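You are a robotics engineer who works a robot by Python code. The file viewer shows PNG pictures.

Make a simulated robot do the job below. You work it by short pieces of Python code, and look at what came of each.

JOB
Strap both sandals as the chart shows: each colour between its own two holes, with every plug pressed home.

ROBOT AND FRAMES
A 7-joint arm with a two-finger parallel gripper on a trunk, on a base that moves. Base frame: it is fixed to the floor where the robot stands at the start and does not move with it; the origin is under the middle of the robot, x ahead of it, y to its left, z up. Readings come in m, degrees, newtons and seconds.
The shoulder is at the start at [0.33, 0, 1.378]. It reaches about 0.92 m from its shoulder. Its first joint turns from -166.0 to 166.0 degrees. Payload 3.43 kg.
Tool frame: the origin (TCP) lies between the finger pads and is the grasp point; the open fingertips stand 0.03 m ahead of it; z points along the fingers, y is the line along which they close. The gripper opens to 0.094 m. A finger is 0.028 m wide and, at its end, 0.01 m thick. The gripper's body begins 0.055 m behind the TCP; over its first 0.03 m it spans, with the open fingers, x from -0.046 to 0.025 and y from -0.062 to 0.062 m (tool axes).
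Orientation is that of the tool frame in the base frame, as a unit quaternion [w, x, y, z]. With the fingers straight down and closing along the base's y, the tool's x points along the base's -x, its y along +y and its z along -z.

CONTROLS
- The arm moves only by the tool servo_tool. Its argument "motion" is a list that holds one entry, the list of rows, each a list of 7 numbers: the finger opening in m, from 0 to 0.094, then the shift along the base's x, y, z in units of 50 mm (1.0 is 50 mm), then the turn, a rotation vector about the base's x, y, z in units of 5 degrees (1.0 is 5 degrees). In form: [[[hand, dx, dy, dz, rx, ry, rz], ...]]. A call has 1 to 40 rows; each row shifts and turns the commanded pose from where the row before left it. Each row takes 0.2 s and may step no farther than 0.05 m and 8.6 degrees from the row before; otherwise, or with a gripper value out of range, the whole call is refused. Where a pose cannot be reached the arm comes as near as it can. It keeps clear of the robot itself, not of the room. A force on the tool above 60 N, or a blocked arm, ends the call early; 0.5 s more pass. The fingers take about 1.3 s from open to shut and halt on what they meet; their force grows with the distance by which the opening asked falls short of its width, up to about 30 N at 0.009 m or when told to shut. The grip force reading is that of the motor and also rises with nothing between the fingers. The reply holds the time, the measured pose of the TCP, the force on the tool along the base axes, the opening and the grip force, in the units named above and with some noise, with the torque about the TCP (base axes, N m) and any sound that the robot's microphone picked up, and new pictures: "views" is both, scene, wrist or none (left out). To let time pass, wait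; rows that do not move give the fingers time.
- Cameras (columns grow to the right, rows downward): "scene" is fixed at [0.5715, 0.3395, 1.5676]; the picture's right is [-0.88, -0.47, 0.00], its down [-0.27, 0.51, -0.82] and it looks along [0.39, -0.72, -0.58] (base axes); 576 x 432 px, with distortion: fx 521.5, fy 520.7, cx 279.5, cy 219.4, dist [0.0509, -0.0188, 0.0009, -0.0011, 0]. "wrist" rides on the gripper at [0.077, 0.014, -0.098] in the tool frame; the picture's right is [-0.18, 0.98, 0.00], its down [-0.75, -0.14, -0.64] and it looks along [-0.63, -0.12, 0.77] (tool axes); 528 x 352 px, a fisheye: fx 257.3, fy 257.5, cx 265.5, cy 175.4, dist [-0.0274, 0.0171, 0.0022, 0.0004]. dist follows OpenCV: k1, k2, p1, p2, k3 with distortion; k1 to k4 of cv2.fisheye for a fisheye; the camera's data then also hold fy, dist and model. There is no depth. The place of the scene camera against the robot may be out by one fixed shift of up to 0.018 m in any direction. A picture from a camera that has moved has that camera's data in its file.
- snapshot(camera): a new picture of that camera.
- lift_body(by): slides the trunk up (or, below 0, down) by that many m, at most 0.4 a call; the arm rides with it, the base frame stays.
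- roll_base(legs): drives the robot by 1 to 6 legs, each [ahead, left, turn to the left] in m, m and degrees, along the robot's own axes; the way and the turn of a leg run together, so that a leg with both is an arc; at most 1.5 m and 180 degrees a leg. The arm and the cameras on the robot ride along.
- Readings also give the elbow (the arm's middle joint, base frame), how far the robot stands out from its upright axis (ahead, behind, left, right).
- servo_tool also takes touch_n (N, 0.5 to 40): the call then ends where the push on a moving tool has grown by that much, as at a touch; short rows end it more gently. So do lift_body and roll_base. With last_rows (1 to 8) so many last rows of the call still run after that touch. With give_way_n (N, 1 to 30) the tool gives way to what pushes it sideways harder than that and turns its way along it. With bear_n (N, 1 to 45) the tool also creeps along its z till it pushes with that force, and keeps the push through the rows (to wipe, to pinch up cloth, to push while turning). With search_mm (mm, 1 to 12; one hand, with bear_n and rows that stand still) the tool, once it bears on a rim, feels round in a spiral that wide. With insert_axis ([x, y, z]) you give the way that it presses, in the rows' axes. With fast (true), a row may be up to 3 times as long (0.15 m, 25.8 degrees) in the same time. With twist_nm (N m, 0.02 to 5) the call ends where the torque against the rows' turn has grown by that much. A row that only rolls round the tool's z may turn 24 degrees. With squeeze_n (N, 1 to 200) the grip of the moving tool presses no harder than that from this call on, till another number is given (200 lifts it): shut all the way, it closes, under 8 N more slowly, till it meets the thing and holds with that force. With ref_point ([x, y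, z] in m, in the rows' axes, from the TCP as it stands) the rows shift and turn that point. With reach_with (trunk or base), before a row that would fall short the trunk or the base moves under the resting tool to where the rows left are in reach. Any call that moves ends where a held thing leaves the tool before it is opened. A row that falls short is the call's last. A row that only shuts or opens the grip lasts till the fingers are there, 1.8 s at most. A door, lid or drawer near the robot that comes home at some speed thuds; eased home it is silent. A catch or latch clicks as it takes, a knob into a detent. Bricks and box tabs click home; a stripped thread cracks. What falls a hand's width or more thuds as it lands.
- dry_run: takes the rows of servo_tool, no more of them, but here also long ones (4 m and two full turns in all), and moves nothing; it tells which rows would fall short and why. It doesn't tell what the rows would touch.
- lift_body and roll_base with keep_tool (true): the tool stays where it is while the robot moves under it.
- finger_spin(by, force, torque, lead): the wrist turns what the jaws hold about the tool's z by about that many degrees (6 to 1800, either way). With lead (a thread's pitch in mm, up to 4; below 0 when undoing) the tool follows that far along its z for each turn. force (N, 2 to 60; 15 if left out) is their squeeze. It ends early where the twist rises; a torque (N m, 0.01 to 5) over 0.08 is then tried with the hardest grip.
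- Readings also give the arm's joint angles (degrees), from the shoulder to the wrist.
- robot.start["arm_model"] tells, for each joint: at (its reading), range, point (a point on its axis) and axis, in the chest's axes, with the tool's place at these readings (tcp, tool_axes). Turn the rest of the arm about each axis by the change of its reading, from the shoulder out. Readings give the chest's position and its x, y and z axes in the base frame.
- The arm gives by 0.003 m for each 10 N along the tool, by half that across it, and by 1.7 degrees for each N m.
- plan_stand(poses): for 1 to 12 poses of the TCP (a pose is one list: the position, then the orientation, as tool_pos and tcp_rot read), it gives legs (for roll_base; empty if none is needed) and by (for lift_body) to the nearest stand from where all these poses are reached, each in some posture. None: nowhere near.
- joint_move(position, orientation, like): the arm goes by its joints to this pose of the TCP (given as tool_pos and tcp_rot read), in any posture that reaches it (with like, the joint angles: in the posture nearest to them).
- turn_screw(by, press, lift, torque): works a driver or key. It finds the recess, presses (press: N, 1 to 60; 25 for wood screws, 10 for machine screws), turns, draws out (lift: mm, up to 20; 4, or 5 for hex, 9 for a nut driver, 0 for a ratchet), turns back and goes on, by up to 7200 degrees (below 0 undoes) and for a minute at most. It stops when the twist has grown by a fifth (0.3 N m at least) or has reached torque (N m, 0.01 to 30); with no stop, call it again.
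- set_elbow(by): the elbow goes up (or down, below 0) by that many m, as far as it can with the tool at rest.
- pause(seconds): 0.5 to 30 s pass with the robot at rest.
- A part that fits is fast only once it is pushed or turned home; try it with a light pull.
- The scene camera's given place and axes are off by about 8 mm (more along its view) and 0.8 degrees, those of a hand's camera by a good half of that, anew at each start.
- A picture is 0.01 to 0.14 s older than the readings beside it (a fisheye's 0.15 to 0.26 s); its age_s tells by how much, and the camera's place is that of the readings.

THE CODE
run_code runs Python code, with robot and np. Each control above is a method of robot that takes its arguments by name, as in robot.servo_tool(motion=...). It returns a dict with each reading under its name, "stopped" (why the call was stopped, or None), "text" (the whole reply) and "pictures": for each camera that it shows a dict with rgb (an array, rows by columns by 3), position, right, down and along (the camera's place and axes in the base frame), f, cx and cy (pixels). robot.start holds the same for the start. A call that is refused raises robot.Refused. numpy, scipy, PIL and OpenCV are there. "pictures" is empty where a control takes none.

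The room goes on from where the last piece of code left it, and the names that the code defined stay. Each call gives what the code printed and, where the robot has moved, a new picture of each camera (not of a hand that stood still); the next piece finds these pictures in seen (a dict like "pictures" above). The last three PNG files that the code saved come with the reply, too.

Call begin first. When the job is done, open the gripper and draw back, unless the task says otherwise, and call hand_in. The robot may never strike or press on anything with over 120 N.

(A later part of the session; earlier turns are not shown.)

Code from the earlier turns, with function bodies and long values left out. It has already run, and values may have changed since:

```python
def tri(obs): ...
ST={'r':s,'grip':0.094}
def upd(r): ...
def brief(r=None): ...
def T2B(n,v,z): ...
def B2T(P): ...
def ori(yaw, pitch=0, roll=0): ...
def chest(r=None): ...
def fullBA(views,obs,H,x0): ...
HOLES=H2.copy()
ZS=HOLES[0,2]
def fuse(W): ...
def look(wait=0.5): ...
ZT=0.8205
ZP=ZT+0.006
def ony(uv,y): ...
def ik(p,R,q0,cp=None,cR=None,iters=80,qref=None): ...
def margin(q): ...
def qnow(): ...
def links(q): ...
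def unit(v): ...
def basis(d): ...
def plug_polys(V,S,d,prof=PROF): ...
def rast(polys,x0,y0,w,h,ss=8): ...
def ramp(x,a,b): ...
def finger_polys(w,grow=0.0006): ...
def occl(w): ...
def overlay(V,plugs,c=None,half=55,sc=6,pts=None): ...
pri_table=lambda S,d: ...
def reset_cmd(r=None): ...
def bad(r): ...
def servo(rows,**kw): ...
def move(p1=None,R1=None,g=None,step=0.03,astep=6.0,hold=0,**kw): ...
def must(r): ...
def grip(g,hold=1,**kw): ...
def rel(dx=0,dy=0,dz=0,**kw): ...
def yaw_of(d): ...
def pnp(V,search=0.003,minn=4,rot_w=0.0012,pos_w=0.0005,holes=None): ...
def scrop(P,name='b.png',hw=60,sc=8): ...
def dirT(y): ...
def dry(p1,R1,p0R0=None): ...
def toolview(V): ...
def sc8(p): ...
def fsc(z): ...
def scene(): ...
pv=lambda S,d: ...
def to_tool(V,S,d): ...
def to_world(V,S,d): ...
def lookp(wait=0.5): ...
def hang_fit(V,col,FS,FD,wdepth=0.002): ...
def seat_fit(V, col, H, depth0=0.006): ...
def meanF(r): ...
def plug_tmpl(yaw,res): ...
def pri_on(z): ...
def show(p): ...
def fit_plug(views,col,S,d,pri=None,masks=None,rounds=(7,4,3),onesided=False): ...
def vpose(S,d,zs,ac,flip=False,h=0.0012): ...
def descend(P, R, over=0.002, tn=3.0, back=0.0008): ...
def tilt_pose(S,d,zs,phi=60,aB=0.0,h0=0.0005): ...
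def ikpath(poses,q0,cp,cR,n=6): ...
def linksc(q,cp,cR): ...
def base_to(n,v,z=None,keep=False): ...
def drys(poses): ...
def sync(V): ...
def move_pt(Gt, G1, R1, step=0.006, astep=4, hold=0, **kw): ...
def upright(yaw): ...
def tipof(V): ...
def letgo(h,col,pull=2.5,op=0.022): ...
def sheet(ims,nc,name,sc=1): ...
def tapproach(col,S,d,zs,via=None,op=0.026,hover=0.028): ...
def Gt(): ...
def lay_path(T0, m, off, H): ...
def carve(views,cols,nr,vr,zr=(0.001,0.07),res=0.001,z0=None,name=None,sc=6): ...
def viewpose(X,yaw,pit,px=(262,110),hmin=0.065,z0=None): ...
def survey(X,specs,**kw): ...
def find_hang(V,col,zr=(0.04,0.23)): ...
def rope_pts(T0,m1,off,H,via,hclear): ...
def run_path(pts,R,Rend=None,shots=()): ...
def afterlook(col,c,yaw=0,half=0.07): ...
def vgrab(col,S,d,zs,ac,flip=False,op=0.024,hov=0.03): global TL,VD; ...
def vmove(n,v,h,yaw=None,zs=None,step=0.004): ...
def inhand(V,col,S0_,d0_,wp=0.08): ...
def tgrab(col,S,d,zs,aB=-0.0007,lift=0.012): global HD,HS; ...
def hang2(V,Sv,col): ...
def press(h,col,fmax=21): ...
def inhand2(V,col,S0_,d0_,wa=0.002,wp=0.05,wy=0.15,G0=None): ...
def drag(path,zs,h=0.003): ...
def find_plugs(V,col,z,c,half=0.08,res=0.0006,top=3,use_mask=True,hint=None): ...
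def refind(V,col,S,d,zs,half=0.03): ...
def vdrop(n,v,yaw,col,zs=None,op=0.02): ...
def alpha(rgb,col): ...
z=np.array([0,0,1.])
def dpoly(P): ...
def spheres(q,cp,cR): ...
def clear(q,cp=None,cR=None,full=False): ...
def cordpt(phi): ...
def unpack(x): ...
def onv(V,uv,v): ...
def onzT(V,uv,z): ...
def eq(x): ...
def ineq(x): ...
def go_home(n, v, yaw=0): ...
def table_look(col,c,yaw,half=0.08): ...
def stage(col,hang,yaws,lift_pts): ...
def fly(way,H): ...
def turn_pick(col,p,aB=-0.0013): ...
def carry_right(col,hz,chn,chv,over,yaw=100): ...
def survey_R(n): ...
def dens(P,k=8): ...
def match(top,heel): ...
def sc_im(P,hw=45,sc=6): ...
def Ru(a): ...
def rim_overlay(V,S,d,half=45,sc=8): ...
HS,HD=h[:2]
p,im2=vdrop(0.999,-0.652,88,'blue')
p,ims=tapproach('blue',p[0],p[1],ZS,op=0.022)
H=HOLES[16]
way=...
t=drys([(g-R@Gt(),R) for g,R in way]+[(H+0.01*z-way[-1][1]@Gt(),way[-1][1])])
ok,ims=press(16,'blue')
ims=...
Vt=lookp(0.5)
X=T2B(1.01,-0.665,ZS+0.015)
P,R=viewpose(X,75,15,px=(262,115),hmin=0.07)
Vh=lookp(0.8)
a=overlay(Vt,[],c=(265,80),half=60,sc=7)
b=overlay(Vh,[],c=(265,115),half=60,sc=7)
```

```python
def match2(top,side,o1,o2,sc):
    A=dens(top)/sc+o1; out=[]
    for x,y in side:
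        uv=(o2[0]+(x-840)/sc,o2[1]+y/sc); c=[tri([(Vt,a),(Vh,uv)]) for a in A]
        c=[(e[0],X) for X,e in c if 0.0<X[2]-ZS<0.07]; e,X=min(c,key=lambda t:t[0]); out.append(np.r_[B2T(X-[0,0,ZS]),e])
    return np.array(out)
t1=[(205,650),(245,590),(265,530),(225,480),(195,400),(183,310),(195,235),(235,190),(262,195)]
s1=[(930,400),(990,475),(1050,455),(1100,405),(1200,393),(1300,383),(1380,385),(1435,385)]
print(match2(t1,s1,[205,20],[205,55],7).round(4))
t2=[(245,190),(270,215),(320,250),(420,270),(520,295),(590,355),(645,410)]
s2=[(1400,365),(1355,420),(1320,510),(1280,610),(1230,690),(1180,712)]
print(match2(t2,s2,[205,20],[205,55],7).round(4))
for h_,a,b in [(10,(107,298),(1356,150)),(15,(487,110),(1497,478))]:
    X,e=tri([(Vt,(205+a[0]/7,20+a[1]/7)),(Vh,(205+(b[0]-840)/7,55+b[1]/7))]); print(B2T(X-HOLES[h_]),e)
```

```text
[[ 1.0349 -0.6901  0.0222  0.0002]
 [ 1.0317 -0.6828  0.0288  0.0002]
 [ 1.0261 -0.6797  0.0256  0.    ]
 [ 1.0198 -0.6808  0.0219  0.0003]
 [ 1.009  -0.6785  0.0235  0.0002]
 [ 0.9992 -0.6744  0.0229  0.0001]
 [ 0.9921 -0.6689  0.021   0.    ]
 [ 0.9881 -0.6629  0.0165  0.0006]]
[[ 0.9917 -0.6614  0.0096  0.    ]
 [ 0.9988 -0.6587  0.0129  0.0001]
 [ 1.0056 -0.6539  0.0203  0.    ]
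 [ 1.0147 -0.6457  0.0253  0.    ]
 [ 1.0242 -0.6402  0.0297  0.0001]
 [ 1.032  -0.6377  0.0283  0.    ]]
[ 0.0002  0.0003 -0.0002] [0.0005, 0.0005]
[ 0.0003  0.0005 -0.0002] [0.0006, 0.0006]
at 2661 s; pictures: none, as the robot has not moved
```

```python
PT=np.array([0.006,0,0.024]); A0=HOLES[16]+0.018*z; u=unit(HOLES[11]-HOLES[16])
R0=ori(0,48); G0=T2B(0.9895,-0.664,ZS+0.0165)
pre=[(T2B(0.97,-0.664,ZS+0.085),ori(20,30)),(G0-0.03*R0[:,2]+0.01*z,R0),(G0-0.015*R0[:,2],R0),(G0,R0)]
sw=[(A0+Ru(-a)@(G0-A0),Ru(-b)@R0) for a,b in [(25,22),(50,45),(80,68),(105,85),(125,96)]]
poses=[(g-R_@PT,R_) for g,R_ in pre+sw]
t=drys(poses); print(t,[B2T(g-[0,0,ZS]).round(3).tolist() for g,_ in sw])
qq,w=ikpath([ST['cmd']]+poses,qnow(),*chest())
for q in qq: print(clear(q),np.degrees(q).round(0),links(q).round(2).tolist())
```

```text
would fall short: row 6, 7, 8, 9 (row 6: joint 3 at its end (1 is at the shoulder); short by 0.018 m and 12.0 degrees; another posture of the arm reaches the last pose; with reach_with the robot looks for a place from which the rows are in reach) [[0.993, -0.664, 0.036], [1.005, -0.665, 0.052], [1.026, -0.666, 0.063], [1.046, -0.667, 0.063], [1.061, -0.668, 0.057]]
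chart 0.640 body, wall 0.360 body [ 116.   47. -133.  132.   26.  -66.   12.] [[0.54, -0.8, 1.13], [0.83, -0.65, 1.13], [0.87, -0.7, 1.14]]
chart 0.672 body, wall 0.388 body [ 123.   50. -147.  120.  -20.  -39.   58.] [[0.5, -0.79, 1.14], [0.78, -0.66, 1.03], [0.81, -0.7, 1.08]]
chart 0.657 body, wall 0.377 body [ 116.   51. -147.  115.  -25.  -37.   68.] [[0.53, -0.81, 1.15], [0.79, -0.66, 1.01], [0.83, -0.69, 1.06]]
chart 0.646 body, wall 0.371 body [ 113.   49. -147.  112.  -25.  -37.   69.] [[0.54, -0.81, 1.14], [0.8, -0.66, 0.99], [0.84, -0.68, 1.04]]
chart 0.622 body, wall 0.338 box [  99.   53. -136.  122.   14.  -62.   52.] [[0.61, -0.84, 1.16], [0.85, -0.63, 1.08], [0.9, -0.67, 1.1]]
chart 0.621 body, wall 0.271 box [  81.   54. -117.  118.   46.  -83.   47.] [[0.7, -0.84, 1.18], [0.95, -0.63, 1.13], [1.0, -0.67, 1.13]]
chart 0.608 fore, wall 0.192 j6 [  60.   68. -111.   98.   81.  -85.   45.] [[0.83, -0.84, 1.26], [1.07, -0.63, 1.15], [1.11, -0.68, 1.13]]
chart 0.598 fore, wall 0.114 j6 [  43.   70. -111.   72.  100.  -93.   33.] [[0.9, -0.77, 1.27], [1.16, -0.63, 1.12], [1.19, -0.69, 1.09]]
chart 0.597 fore, wall 0.068 j6 [  26.   65. -108.   39.  105. -105.   17.] [[0.94, -0.67, 1.24], [1.23, -0.63, 1.08], [1.23, -0.69, 1.06]]
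at 2661 s; pictures: scene, wrist
```

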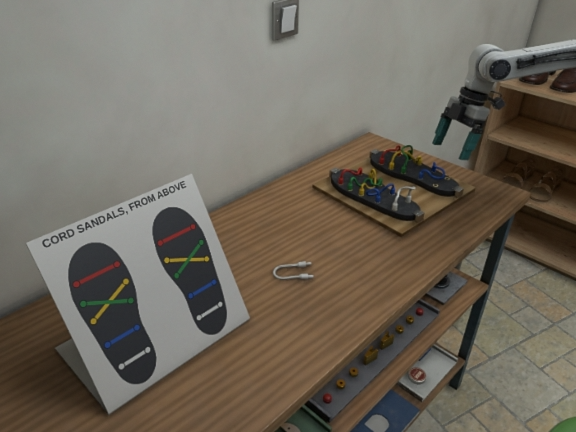

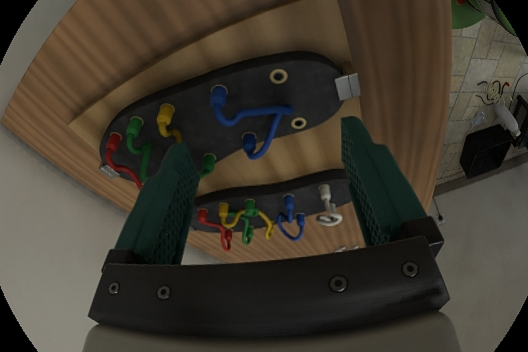

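```python
best=[]
for cn in (0.52,0.58,0.64,0.7):
    for cv in (-0.3,-0.4,-0.5,-0.6):
        for cz in (1.22,1.32):
            qq,w=ikpath([ST['cmd']]+poses,qnow(),T2B(cn,cv,cz),chest()[1],n=2)
            best.append((round(float(w[0]),1),round(float(w[1]),4),cn,cv,cz))
for b in sorted([b for b in best if b[1]<0.002],reverse=True)[:8]: print(b)
```

```text
(10.7, 0.0, 0.7, -0.4, 1.32)
(5.3, 0.0, 0.7, -0.3, 1.32)
(4.0, 0.0, 0.64, -0.4, 1.32)
(3.6, 0.0, 0.58, -0.6, 1.32)
(3.4, 0.0, 0.7, -0.3, 1.22)
(3.0, 0.0, 0.64, -0.5, 1.32)
(2.6, 0.0, 0.64, -0.4, 1.22)
(1.1, 0.0, 0.7, -0.4, 1.22)
at 2661 s; pictures: none, as the robot has not moved
```

```python
must(move(T2B(1.0,-0.66,0.99),ori(40,10),g=0.026))
base_to(0.69,-0.40,z=1.32,keep=True)
t=drys(poses); print(t); print(np.degrees(qnow()).round(0))
if 'every row is in reach' in t:
    for g,R_ in pre[:3]: must(move_pt(PT,g,R_,step=0.006,astep=4,touch_n=4))
    must(move_pt(PT,G0,R0,step=0.002,touch_n=3.5)); V=lookp(0.6); brief(); print(links(qnow()).round(2).tolist())
    sheet([overlay(V,[],c=(262,130),half=70,sc=6)],1,'a.png'); scrop(T2B(1.0,-0.67,ZS+0.03),'b.png',45,9)
```

```text
chest [ 0.6903 -0.3993  1.3179]
every row is in reach
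[ 104.   77. -106.  131.   71.  -76.  -10.]
t 2678.0 pos [0.7397, -0.9189, 0.8901] F [0.1, 0.3, 0.0] w 0.0261 g 0.0 q [146.2, 45.8, -130.6, 128.0, 36.5, -45.9, -4.6] stop None
   >> mean force: [-0.36, -0.03, -0.06]
[[0.5, -0.56, 1.04], [0.83, -0.6, 1.03], [0.82, -0.66, 1.03]]
at 2678 s; pictures: scene, wrist, a.png, b.png
```

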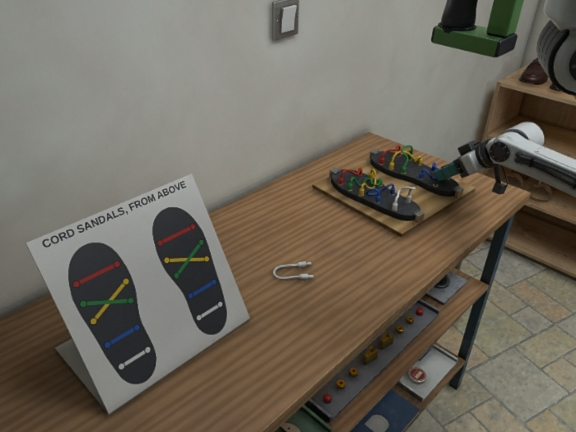

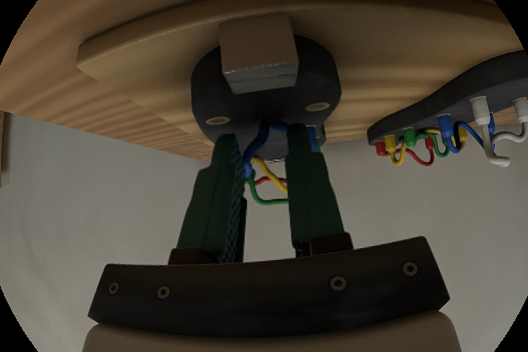

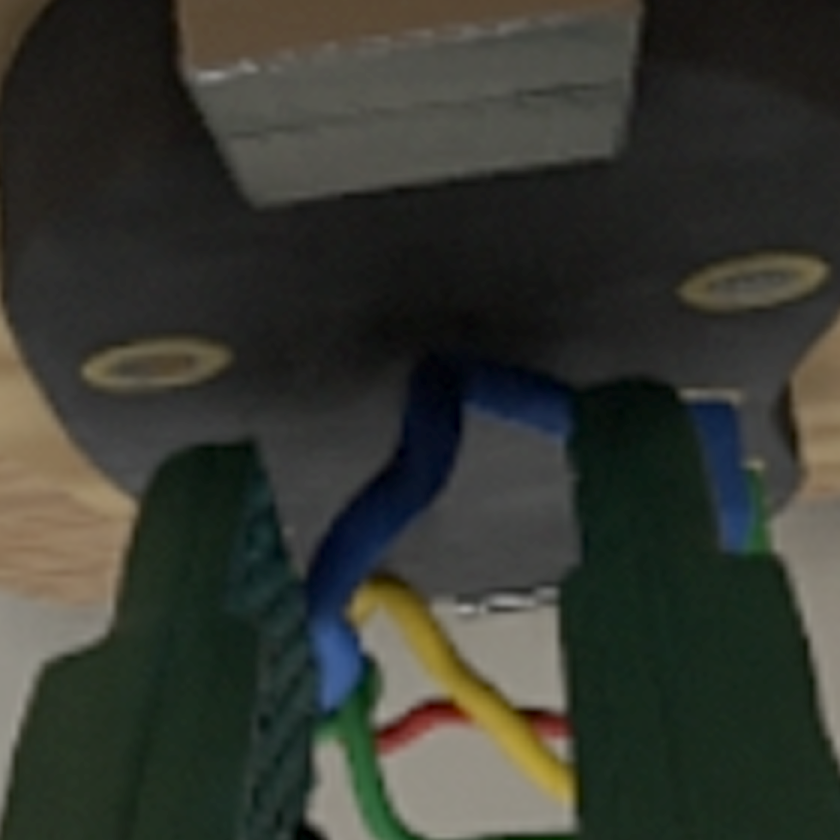

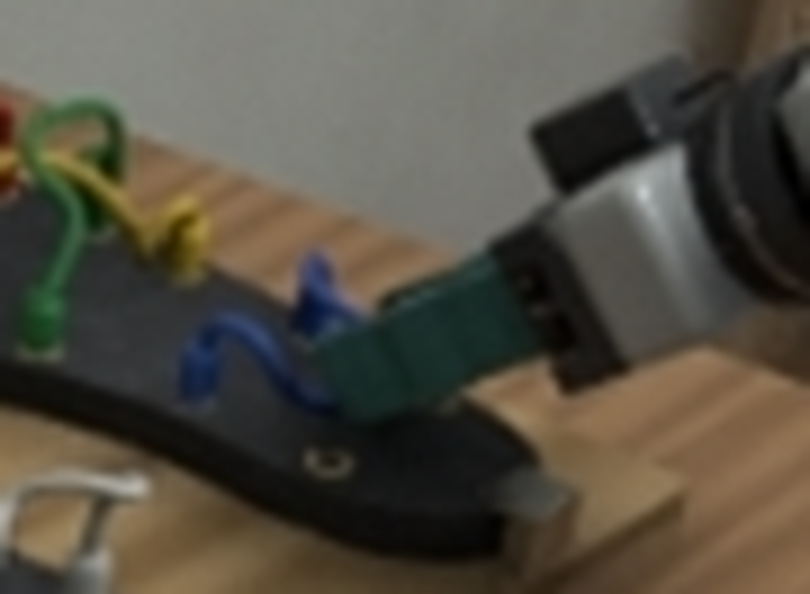

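```python
r=grip(0.0); print('w',r['gripper_width']); assert r['gripper_width']>0.003
ims=[]
for g,R_ in sw:
    r=move_pt(PT,g,R_,step=0.0025,astep=2.5,touch_n=3.5,hold=2); print(r['stopped'],meanF(r).round(1),r['gripper_width'],clear(qnow()))
    ims.append(sc_im(T2B(1.03,-0.665,ZS+0.03),40,5))
    if bad(r): break
robot.pause(seconds=2)
grip(0.018); must(rel(dz=0.035,step=0.004,touch_n=4)); ims.append(sc_im(T2B(1.03,-0.665,ZS+0.03),40,5))
must(move(T2B(1.07,-0.66,0.985),ori(0,-20)))
survey_R(1.03); sheet(ims,3,'a.png')
```

```text
w 0.0051
None [-0.2 -0.2  0. ] 0.0051 chart 0.578 upper, wall 0.338 box
None [-0.  -0.3  0. ] 0.0051 chart 0.578 upper, wall 0.272 box
None [ 0.2 -0.3 -0.3] 0.005 chart 0.578 upper, wall 0.193 j6
None [-0.4  0.1 -0.8] 0.005 chart 0.578 upper, wall 0.114 j6
None [ 0.1 -0.3 -0.3] 0.005 chart 0.576 upper, wall 0.067 j6
at 2701 s; pictures: scene, wrist, b.png, c.png, a.png
```

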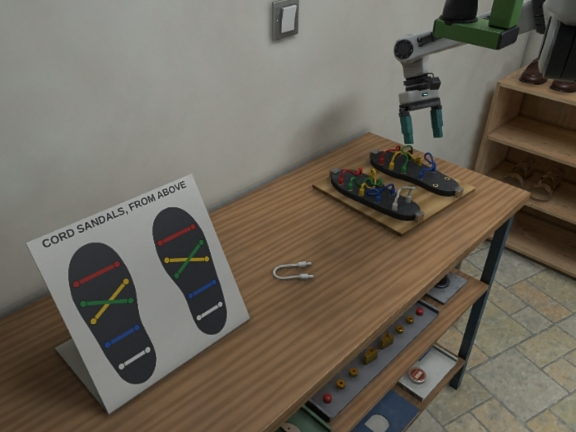

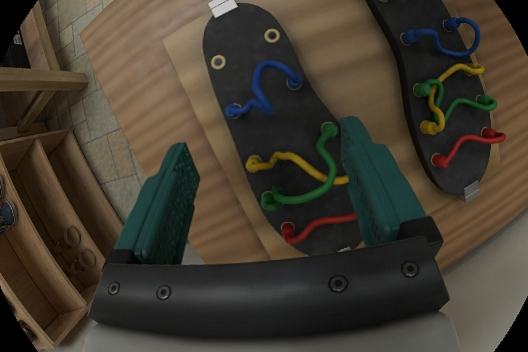

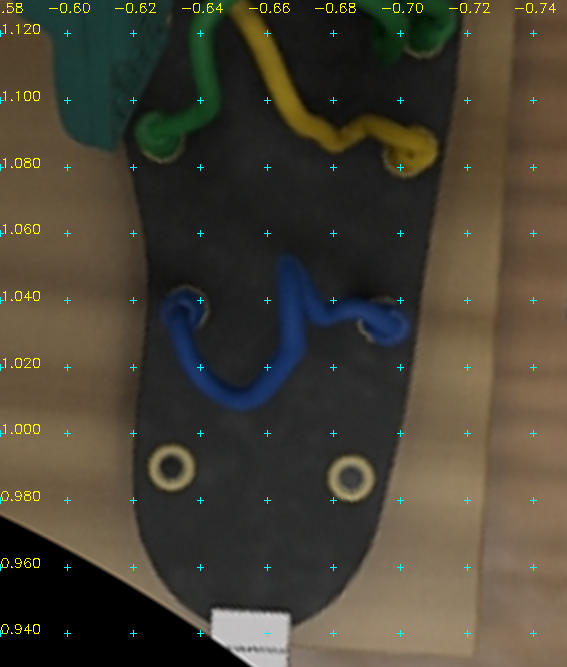

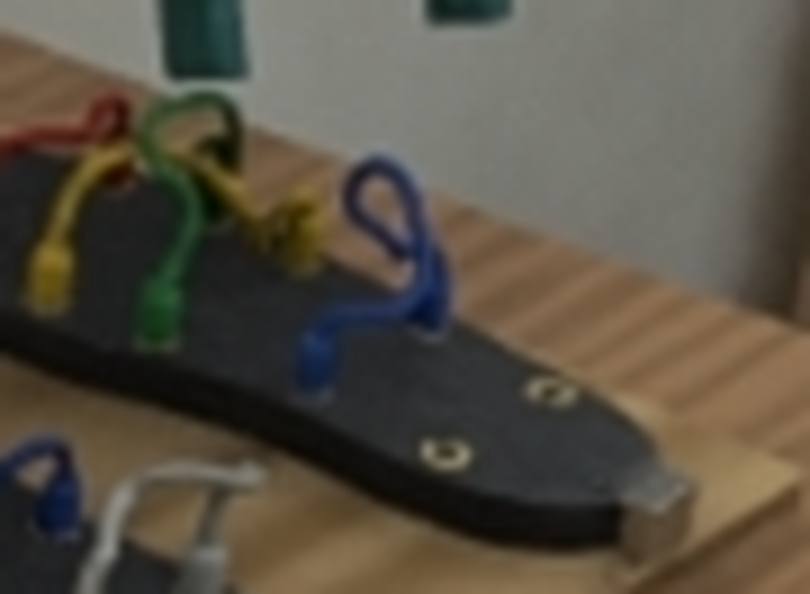

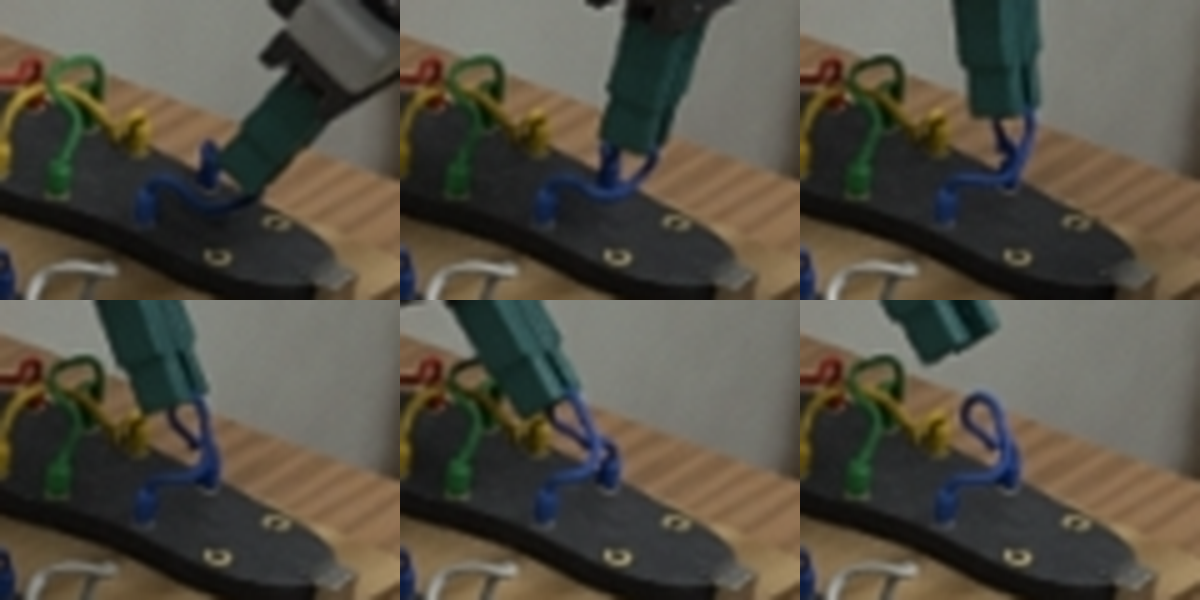

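```python
g=B2T(ST['cmd'][0]); must(move(T2B(1.07,-0.45,1.02),ori(0,0),g=0.05))
base_to(0.60,-0.32,keep=False); r=upd(robot.lift_body(by=0.06)); reset_cmd()
V,L,ims=table_look('white',T2B(1.02,-0.155,ZP),45,half=0.06); sheet(ims,1,'a.png')
```

```text
chest [ 0.5984 -0.3196  1.3261]
0.87 ([0.9983, -0.1459, 0.8265], -131.7, 0.1, [0.88])
0.87 ([1.029, -0.172, 0.8265], -131.0, 0.1, [0.86])
chart 0.099 box, wall 0.244 body [  22.   76. -119.  104.   71.  -71.   43.]
at 2710 s; pictures: scene, wrist, a.png
```

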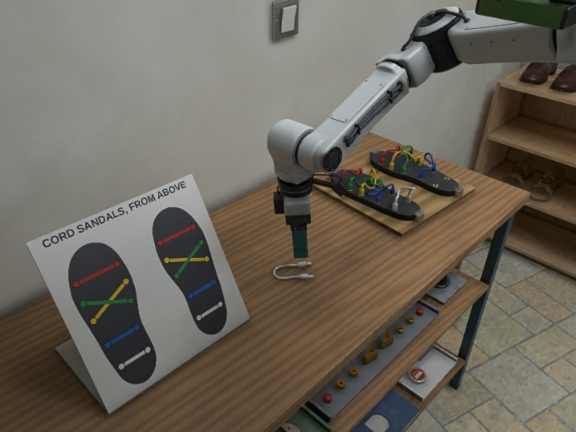

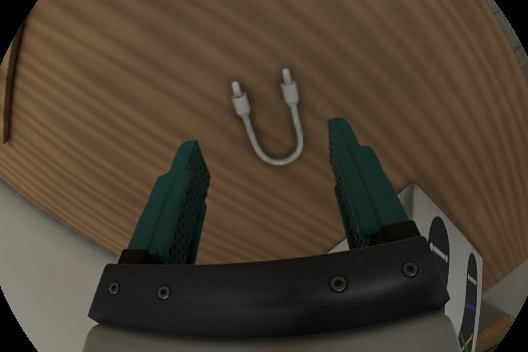

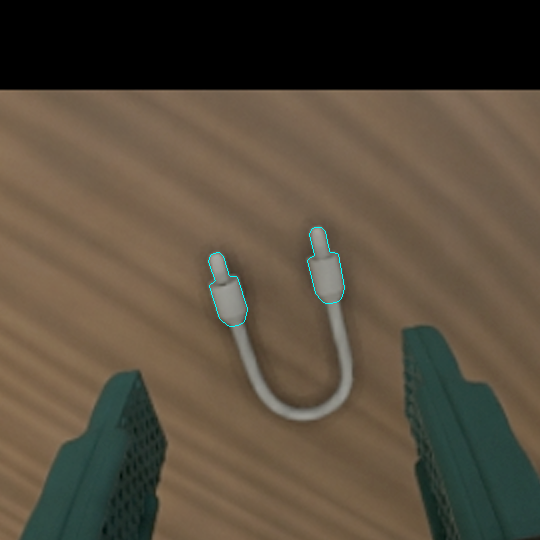

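```python
p=L[1]
ims=vgrab('white',p[0],p[1],ZT,0.004,flip=True,op=0.024)
vmove(1.04,-0.16,0.003,-131,ZT)
drag([(0.99,-0.225,-131),(0.95,-0.28,-135),(0.92,-0.305,-160)],ZT)
base_to(0.56,-0.33,keep=True)
drag([(0.89,-0.305,170),(0.87,-0.29,130),(0.864,-0.26,105),(0.861,-0.22,96),(0.859,-0.18,96)],ZT)
p,im2=vdrop(0.858,-0.175,96,'white',ZT,op=0.022)
brief(); sheet(ims+im2,3,'a.png')
```

```text
above ([1.0301, -0.1716, 0.8264], -131.9, 0.8, [0.92])
width 0.0108 touch None
chest [ 0.5601 -0.3311  1.3868]
t 2739.1 pos [0.7548, -0.4691, 0.8537] F [0.9, 0.2, 1.2] w 0.0108 g 29.9 q [74.8, 29.6, -129.3, 117.5, 22.6, -97.3, 141.0] stop stopped in row 5: the force on the tool changed by as much as was asked; the commanded pose now lies on the row's line, as far along as the tool got
   >> joints allow a turn about the tool's z of: [50.0, -360.0] | stopped in row 5: the force on the tool changed by as much as was asked; the commanded pose now lies on the row's line, as far along as the tool got
Traceback (most recent call last):
  File "code190", line 6, in <module>
    drag([(0.89,-0.305,170),(0.87,-0.29,130),(0.864,-0.26,105),(0.861,-0.22,96),(0.859,-0.18,96)],ZT)
    ~~~~^^^^^^^^^^^^^^^^^^^^^^^^^^^^^^^^^^^^^^^^^^^^^^^^^^^^^^^^^^^^^^^^^^^^^^^^^^^^^^^^^^^^^^^^^^^^^
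  File "code88", line 14, in drag
    for n,v,y in path: vmove(n,v,h,y,zs,step=0.006)
                       ~~~~~^^^^^^^^^^^^^^^^^^^^^^^
  File "code69", line 18, in vmove
    return must(move_pt(TL,T2B(n,v,zs+0.006+h),R,step=step,astep=3,touch_n=3))
  File "code19", line 28, in must
    if bad(r): brief(r); raise RuntimeError('move failed')
                         ^^^^^^^^^^^^^^^^^^^^^^^^^^^^^^^^^
RuntimeError: move failed
at 2739 s; pictures: scene, wrist
```

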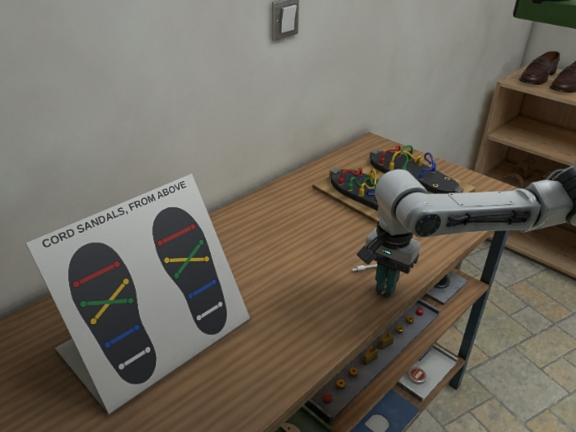

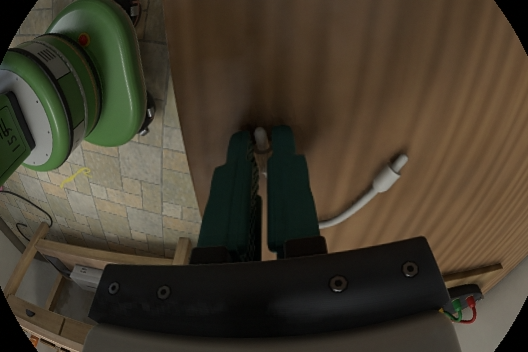

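```python
reset_cmd(); print(meanF(upd(robot.pause(seconds=1.0))))
drag([(0.860,-0.20,96),(0.858,-0.16,96)],ZT,h=0.004)
p,im2=vdrop(0.857,-0.155,96,'white',ZT,op=0.022)
brief(); sheet(ims+im2,3,'a.png')
```

```text
[ 0.   -0.34  1.1 ]
laid ([0.8571, -0.1409, 0.8263], 93.0, 0.4, [0.77])
t 2749.4 pos [0.7776, -0.3859, 0.8871] F [0.3, 0.2, -0.8] w 0.022 g 0.0 q [60.3, 14.9, -115.1, 115.3, 14.2, -108.3, 144.2] stop None
   >> mean force: [0.08, 0.04, -0.17]
at 2749 s; pictures: scene, wrist, a.png
```

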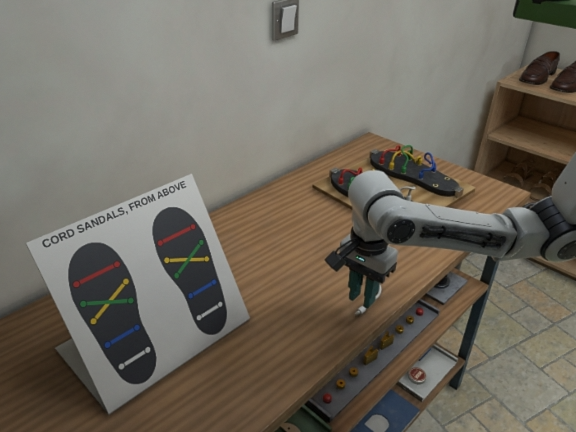

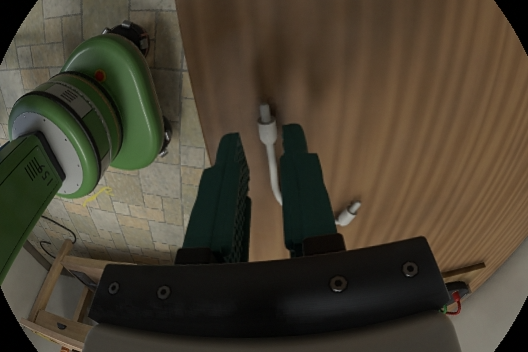

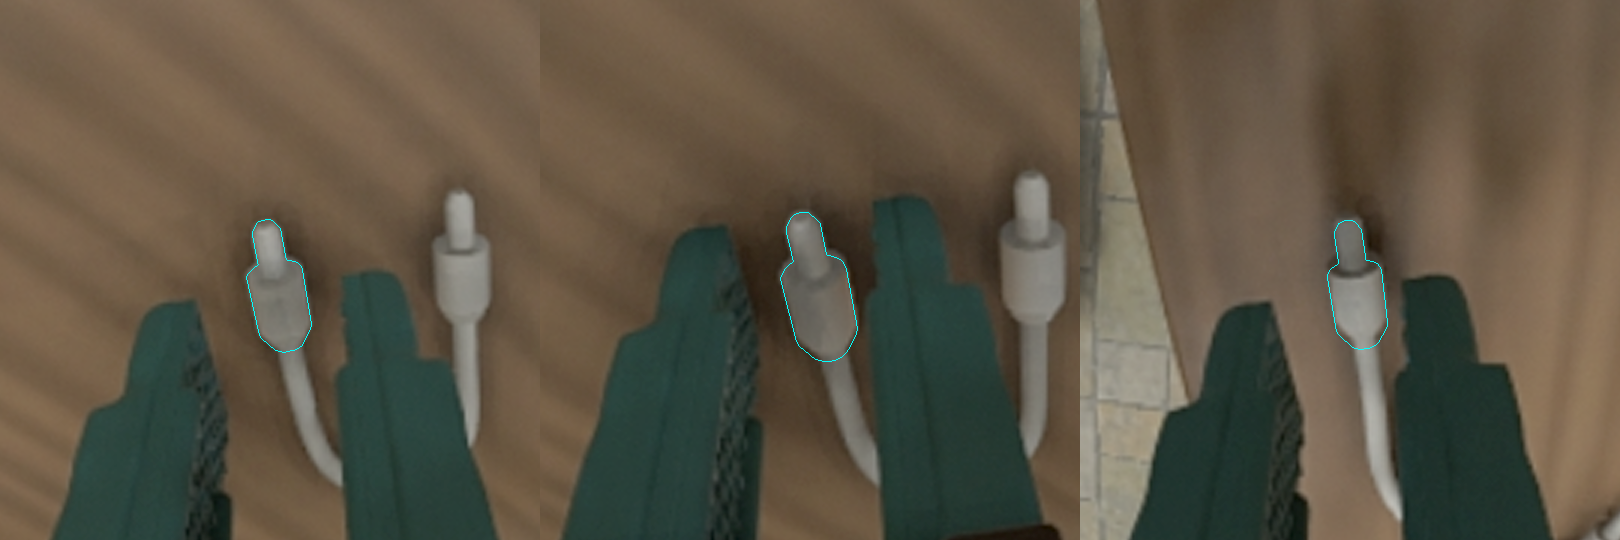

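```python
must(rel(dz=0.04,step=0.012)); base_to(0.57,-0.27,z=1.40,keep=True); print(np.degrees(qnow()).round(0))
p,ims=tapproach('white',p[0],p[1],ZT)
sheet(ims,1,'b.png')
ims+=tgrab('white',p[0],p[1],ZT,aB=-0.0013)
sheet(ims,3,'a.png'); print(HS,HD)
```

```text
chest [ 0.57   -0.269   1.3862]
[  73.   23. -124.  128.   21. -113.  146.]
[[0.538, -0.448, 1.06], [0.844, -0.322, 1.08], [0.867, -0.351, 1.027]]
t 2757.5 pos [0.7703, -0.4179, 0.8751] F [-0.8, -0.4, 0.0] w 0.0254 g 0.2 q [109.0, 30.1, -127.5, 111.9, 81.3, -73.7, 102.4] stop None
   >> joints allow a turn about the tool's z of: [70.0, -270.0]
([0.8566, -0.1384, 0.8264], 93.1, 0.1, [0.95]) 0
touch dz -0.00029134295108979025
before grip ([0.8574, -0.1358, 0.8256], 93.8, -3.4, [0.89]) along err 0.9 side 0.1 hA 0.0
before grip ([0.8561, -0.137, 0.8257], 93.9, -3.2, [0.89]) along err -1.1 side 0.1 hA 0.3
width 0.0108 [0.0, -1.0, -0.3]
in hand [-0.0037  0.      0.0372] [0.5006 0.     0.8657] (array([-0.0037, -0.0003,  0.0374]), array([ 0.4905, -0.0236,  0.8711]), [0.79]) pitch 29.4 0.0108
[-0.0036 -0.0003  0.0374] [ 0.4979 -0.0247  0.8669]
at 2767 s; pictures: scene, wrist, b.png, a.png
```

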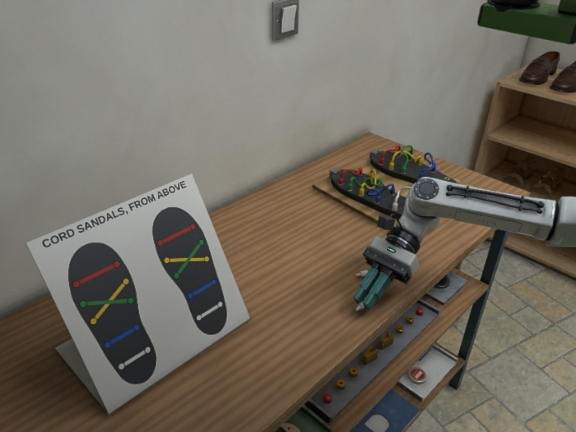

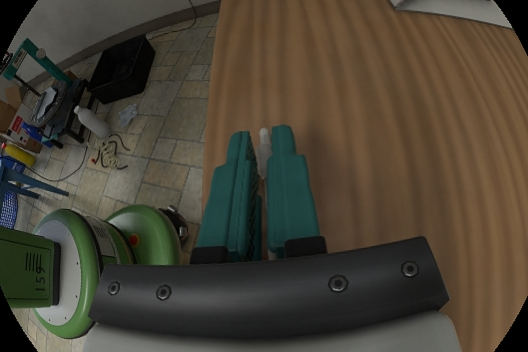

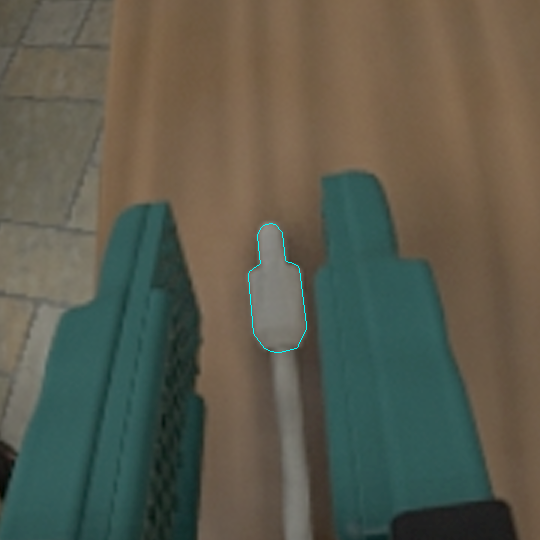

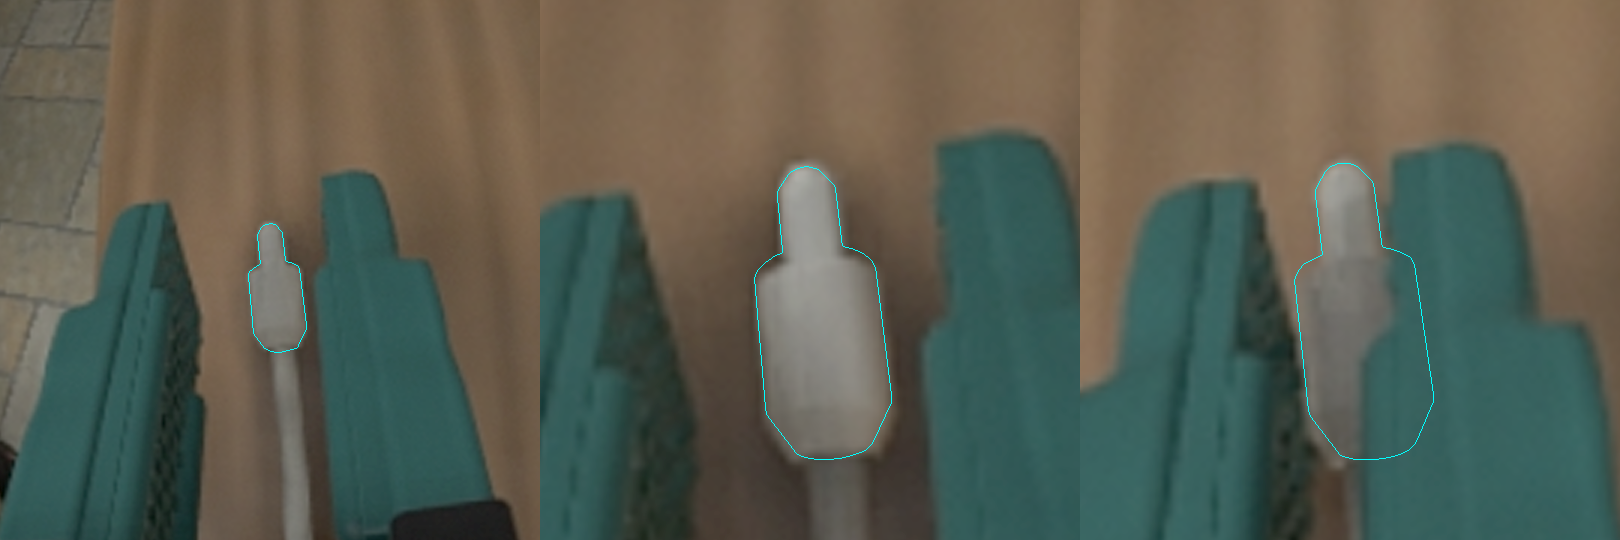

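```python
G=ST['cmd'][0]+ST['cmd'][1]@Gt(); g=B2T(G)
way=[(T2B(g[0]+0.03,g[1]-0.05,ZT+0.10),ori(-75,-50)),(T2B(0.95,-0.24,ZS+0.17),ori(-60,-15)),(T2B(0.97,-0.33,ZS+0.195),upright(-35))]
t=drys([(g_-R@Gt(),R) for g_,R in way]); print(t)
assert 'every row is in reach' in t
for g_,R in way: must(move_pt(Gt(),g_,R,step=0.012,astep=5))
base_to(0.56,-0.58,keep=False)
R=upright(-40)
must(move_pt(Gt(),T2B(0.96,-0.635,ZS+0.15),R,step=0.008,astep=4,hold=2)); robot.pause(seconds=3.0); brief(); print(links(qnow()).round(2).tolist())
V=lookp(0.8); sync(V); print(V['npnp'])
f,off=hang2(V,scene(),'white'); print(B2T(off))
sheet([overlay(V,[f[:2]],half=90,sc=3),overlay(toolview(V),[(HS,HD)],half=45,sc=6)],2,'a.png'); scrop(f[0]+[0,0,0.05],'b.png',60,7)
```

```text
every row is in reach
chest [ 0.559  -0.5745  1.3856]
t 2778.8 pos [0.7215, -0.8686, 1.0226] F [-0.1, -0.1, 0.6] w 0.0108 g 29.8 q [65.6, 68.2, -126.2, 137.4, 22.8, -98.9, 120.7] stop None
   >> mean force: [0.22, 0.14, -0.83] | joints allow a turn about the tool's z of: [120.0, -330.0]
[[0.73, -0.87, 1.23], [0.81, -0.55, 1.17], [0.86, -0.56, 1.2]]
2
scene score [0.493 0.013]
[ 0.0198 -0.0148 -0.1153]
at 2783 s; pictures: scene, wrist, a.png, b.png
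```

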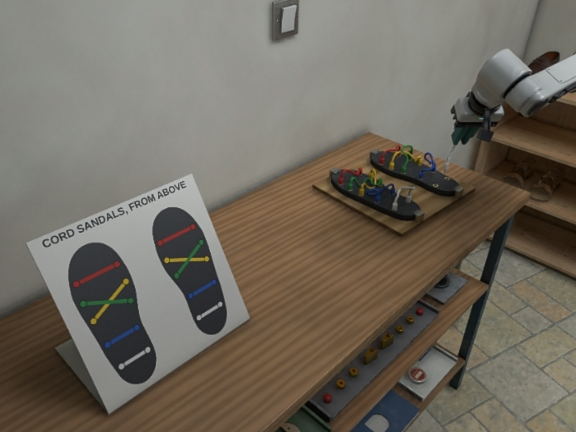

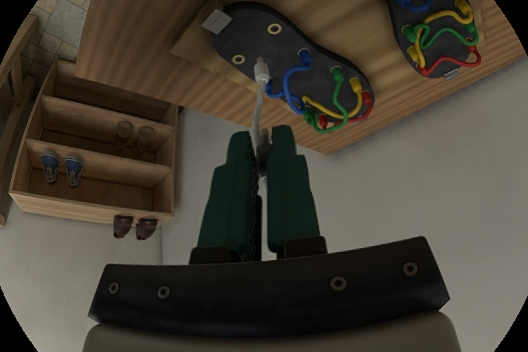

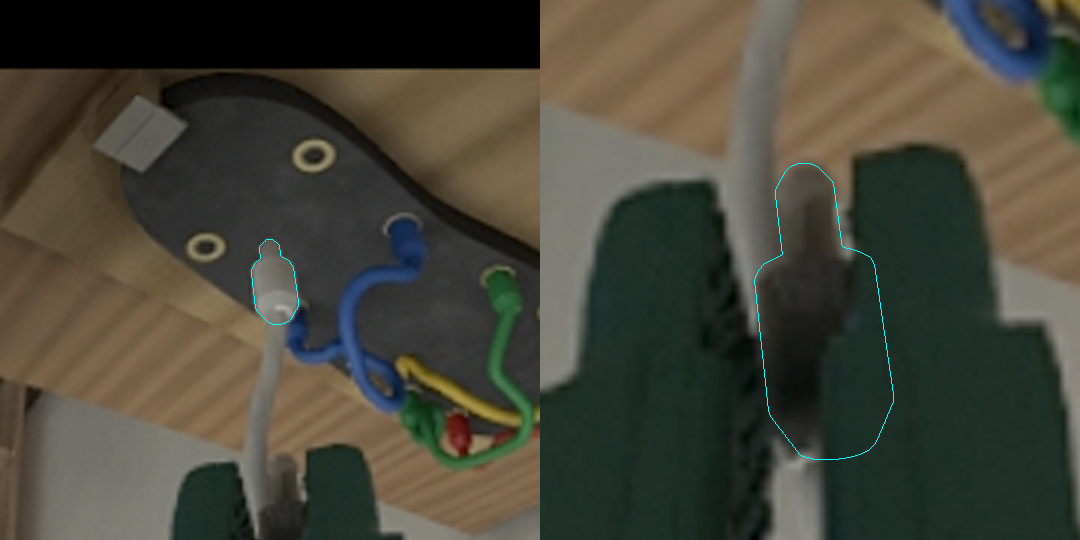

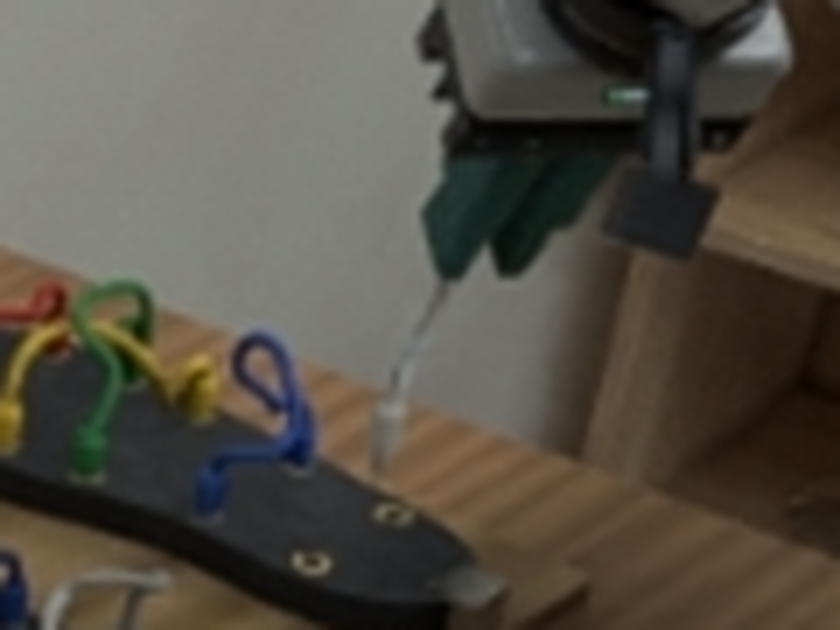

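```python
H=HOLES[15]; Re=upright(-82)
pts=rope_pts(T2B(0.976,-0.645,ZS),dirT(-90),off,H,[T2B(0.96,-0.70,ZS+0.056),T2B(0.97,-0.69,ZS+0.048),T2B(0.98,-0.66,ZS+0.045)],0.042)
print([B2T(x-[0,0,ZS]).round(3).tolist() for x in pts])
t=drys([(g-R@Gt(),R) for g in pts[:-2]]+[(H+[0,0,0.042]-Re@Gt(),Re),(H+[0,0,0.01]-Re@Gt(),Re)]); print(t)
assert 'every row is in reach' in t
ims=run_path(pts,R,Re,shots=(4,6,7,9,11)); brief()
V=lookp(); ims.append(overlay(toolview(V),[(HS,HD)],half=40,sc=5))
sheet(ims,3,'a.png'); scrop(H+T2B(0,-0.02,0.01),'b.png',50,8)
```

```text
[[0.956, -0.624, 0.135], [0.956, -0.624, 0.121], [0.956, -0.632, 0.114], [0.956, -0.644, 0.11], [0.956, -0.656, 0.101], [0.956, -0.666, 0.087], [0.956, -0.682, 0.073], [0.96, -0.7, 0.056], [0.97, -0.69, 0.048], [0.98, -0.66, 0.045], [0.99, -0.631, 0.042], [0.99, -0.631, 0.036]]
every row is in reach
t 2809.8 pos [0.7634, -0.8718, 0.9084] F [-0.8, -0.2, -0.6] w 0.0108 g 29.8 q [53.6, 47.1, -113.0, 105.8, 24.2, -108.6, 143.6] stop None
   >> mean force: [0.12, 0.26, -0.07]
at 2810 s; pictures: scene, wrist, a.png, b.png
```

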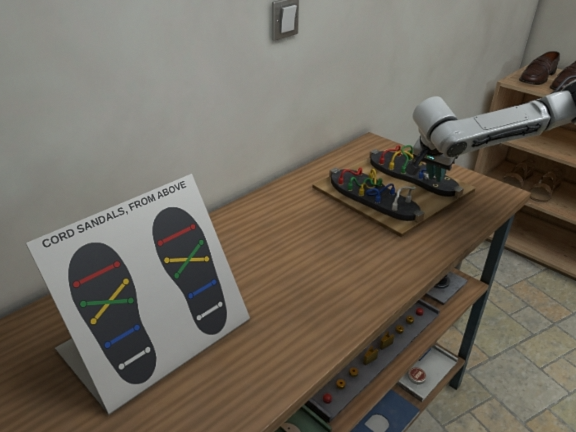

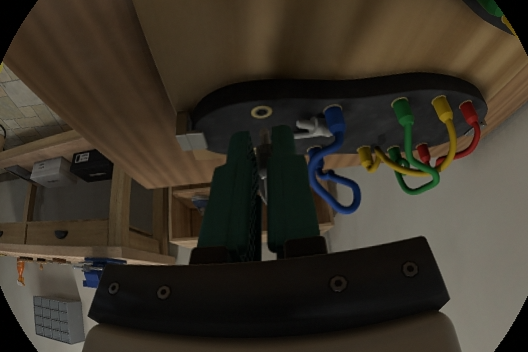

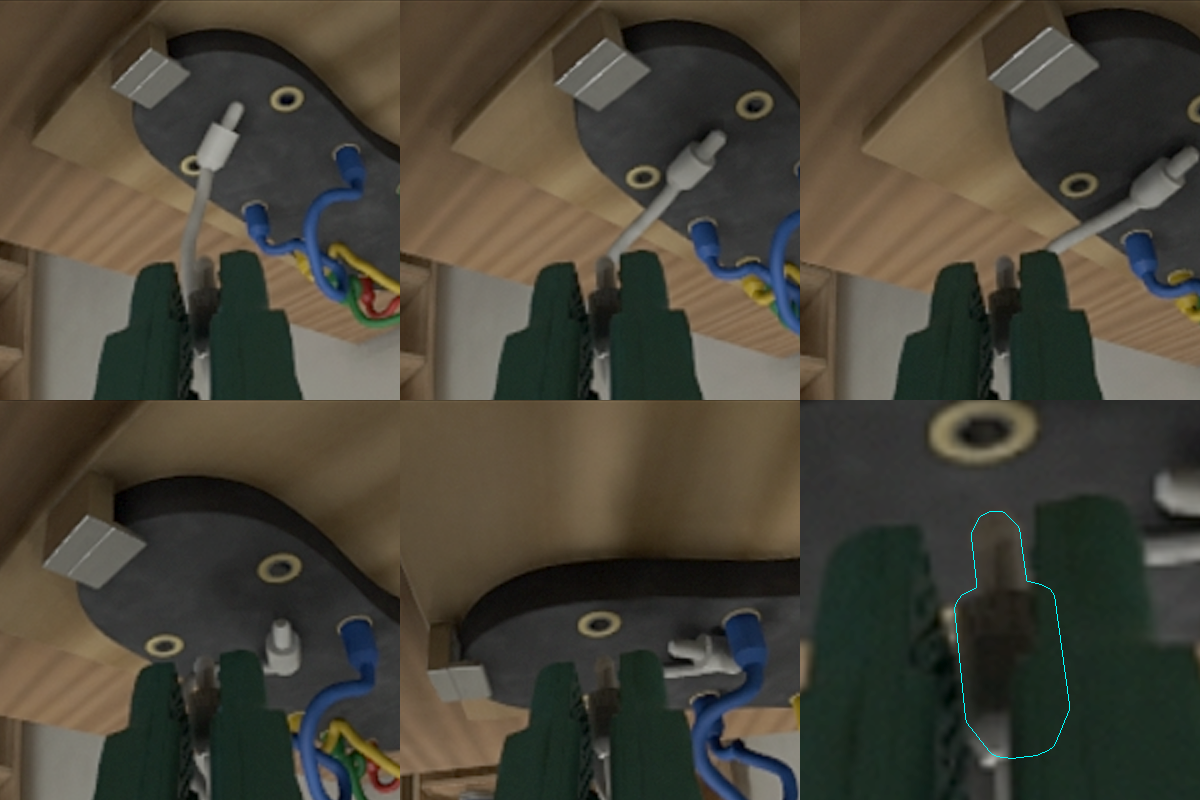

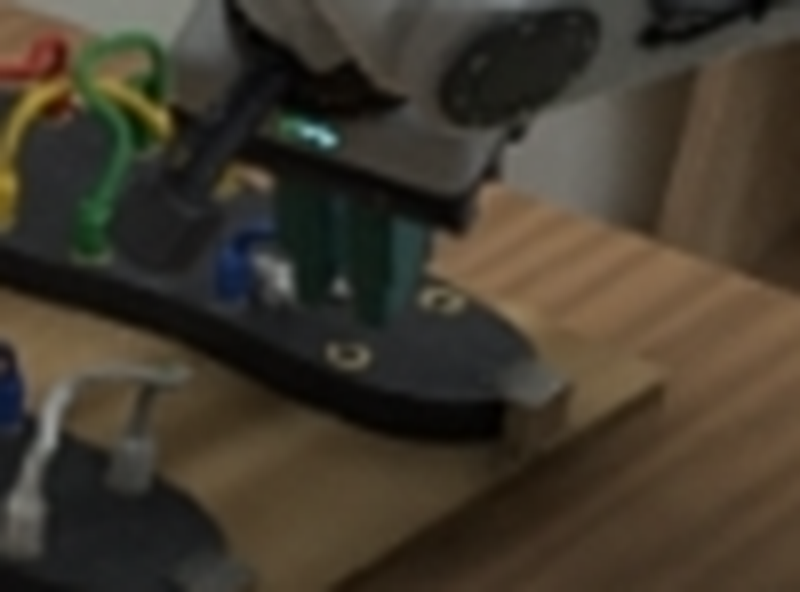

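```python
R=upright(-60)
way=[(T2B(0.97,-0.64,ZS+0.05),upright(-75)),(T2B(0.93,-0.645,ZS+0.06),R),(T2B(0.915,-0.645,ZS+0.10),R),(T2B(0.93,-0.64,ZS+0.135),R),(T2B(0.875,-0.625,ZS+0.13),R)]
base_to(0.50,-0.58,keep=True)
t=drys([(g-R_@Gt(),R_) for g,R_ in way]); print(t)
assert 'every row is in reach' in t
ims=[]
for g,R_ in way:
    must(move_pt(Gt(),g,R_,step=0.004,astep=3,touch_n=4)); ims.append(overlay(look(),[],c=(280,110),half=100,sc=2))
robot.pause(seconds=3.0); brief()
V=lookp(0.8); f,off=hang2(V,scene(),'white'); print(B2T(off))
ims.append(overlay(V,[f[:2]],half=100,sc=2))
sheet(ims,3,'a.png')
```

```text
chest [ 0.5018 -0.5796  1.3849]
every row is in reach
t 2828.6 pos [0.6488, -0.8318, 1.0005] F [-0.1, 0.0, -0.6] w 0.0108 g 30.2 q [61.1, 59.6, -124.0, 134.3, 25.3, -112.7, 138.5] stop None
   >> mean force: [0.14, 0.06, -0.15]
scene score [0.747 0.011]
[ 0.0125 -0.0183 -0.1122]
at 2832 s; pictures: scene, wrist, a.png
```

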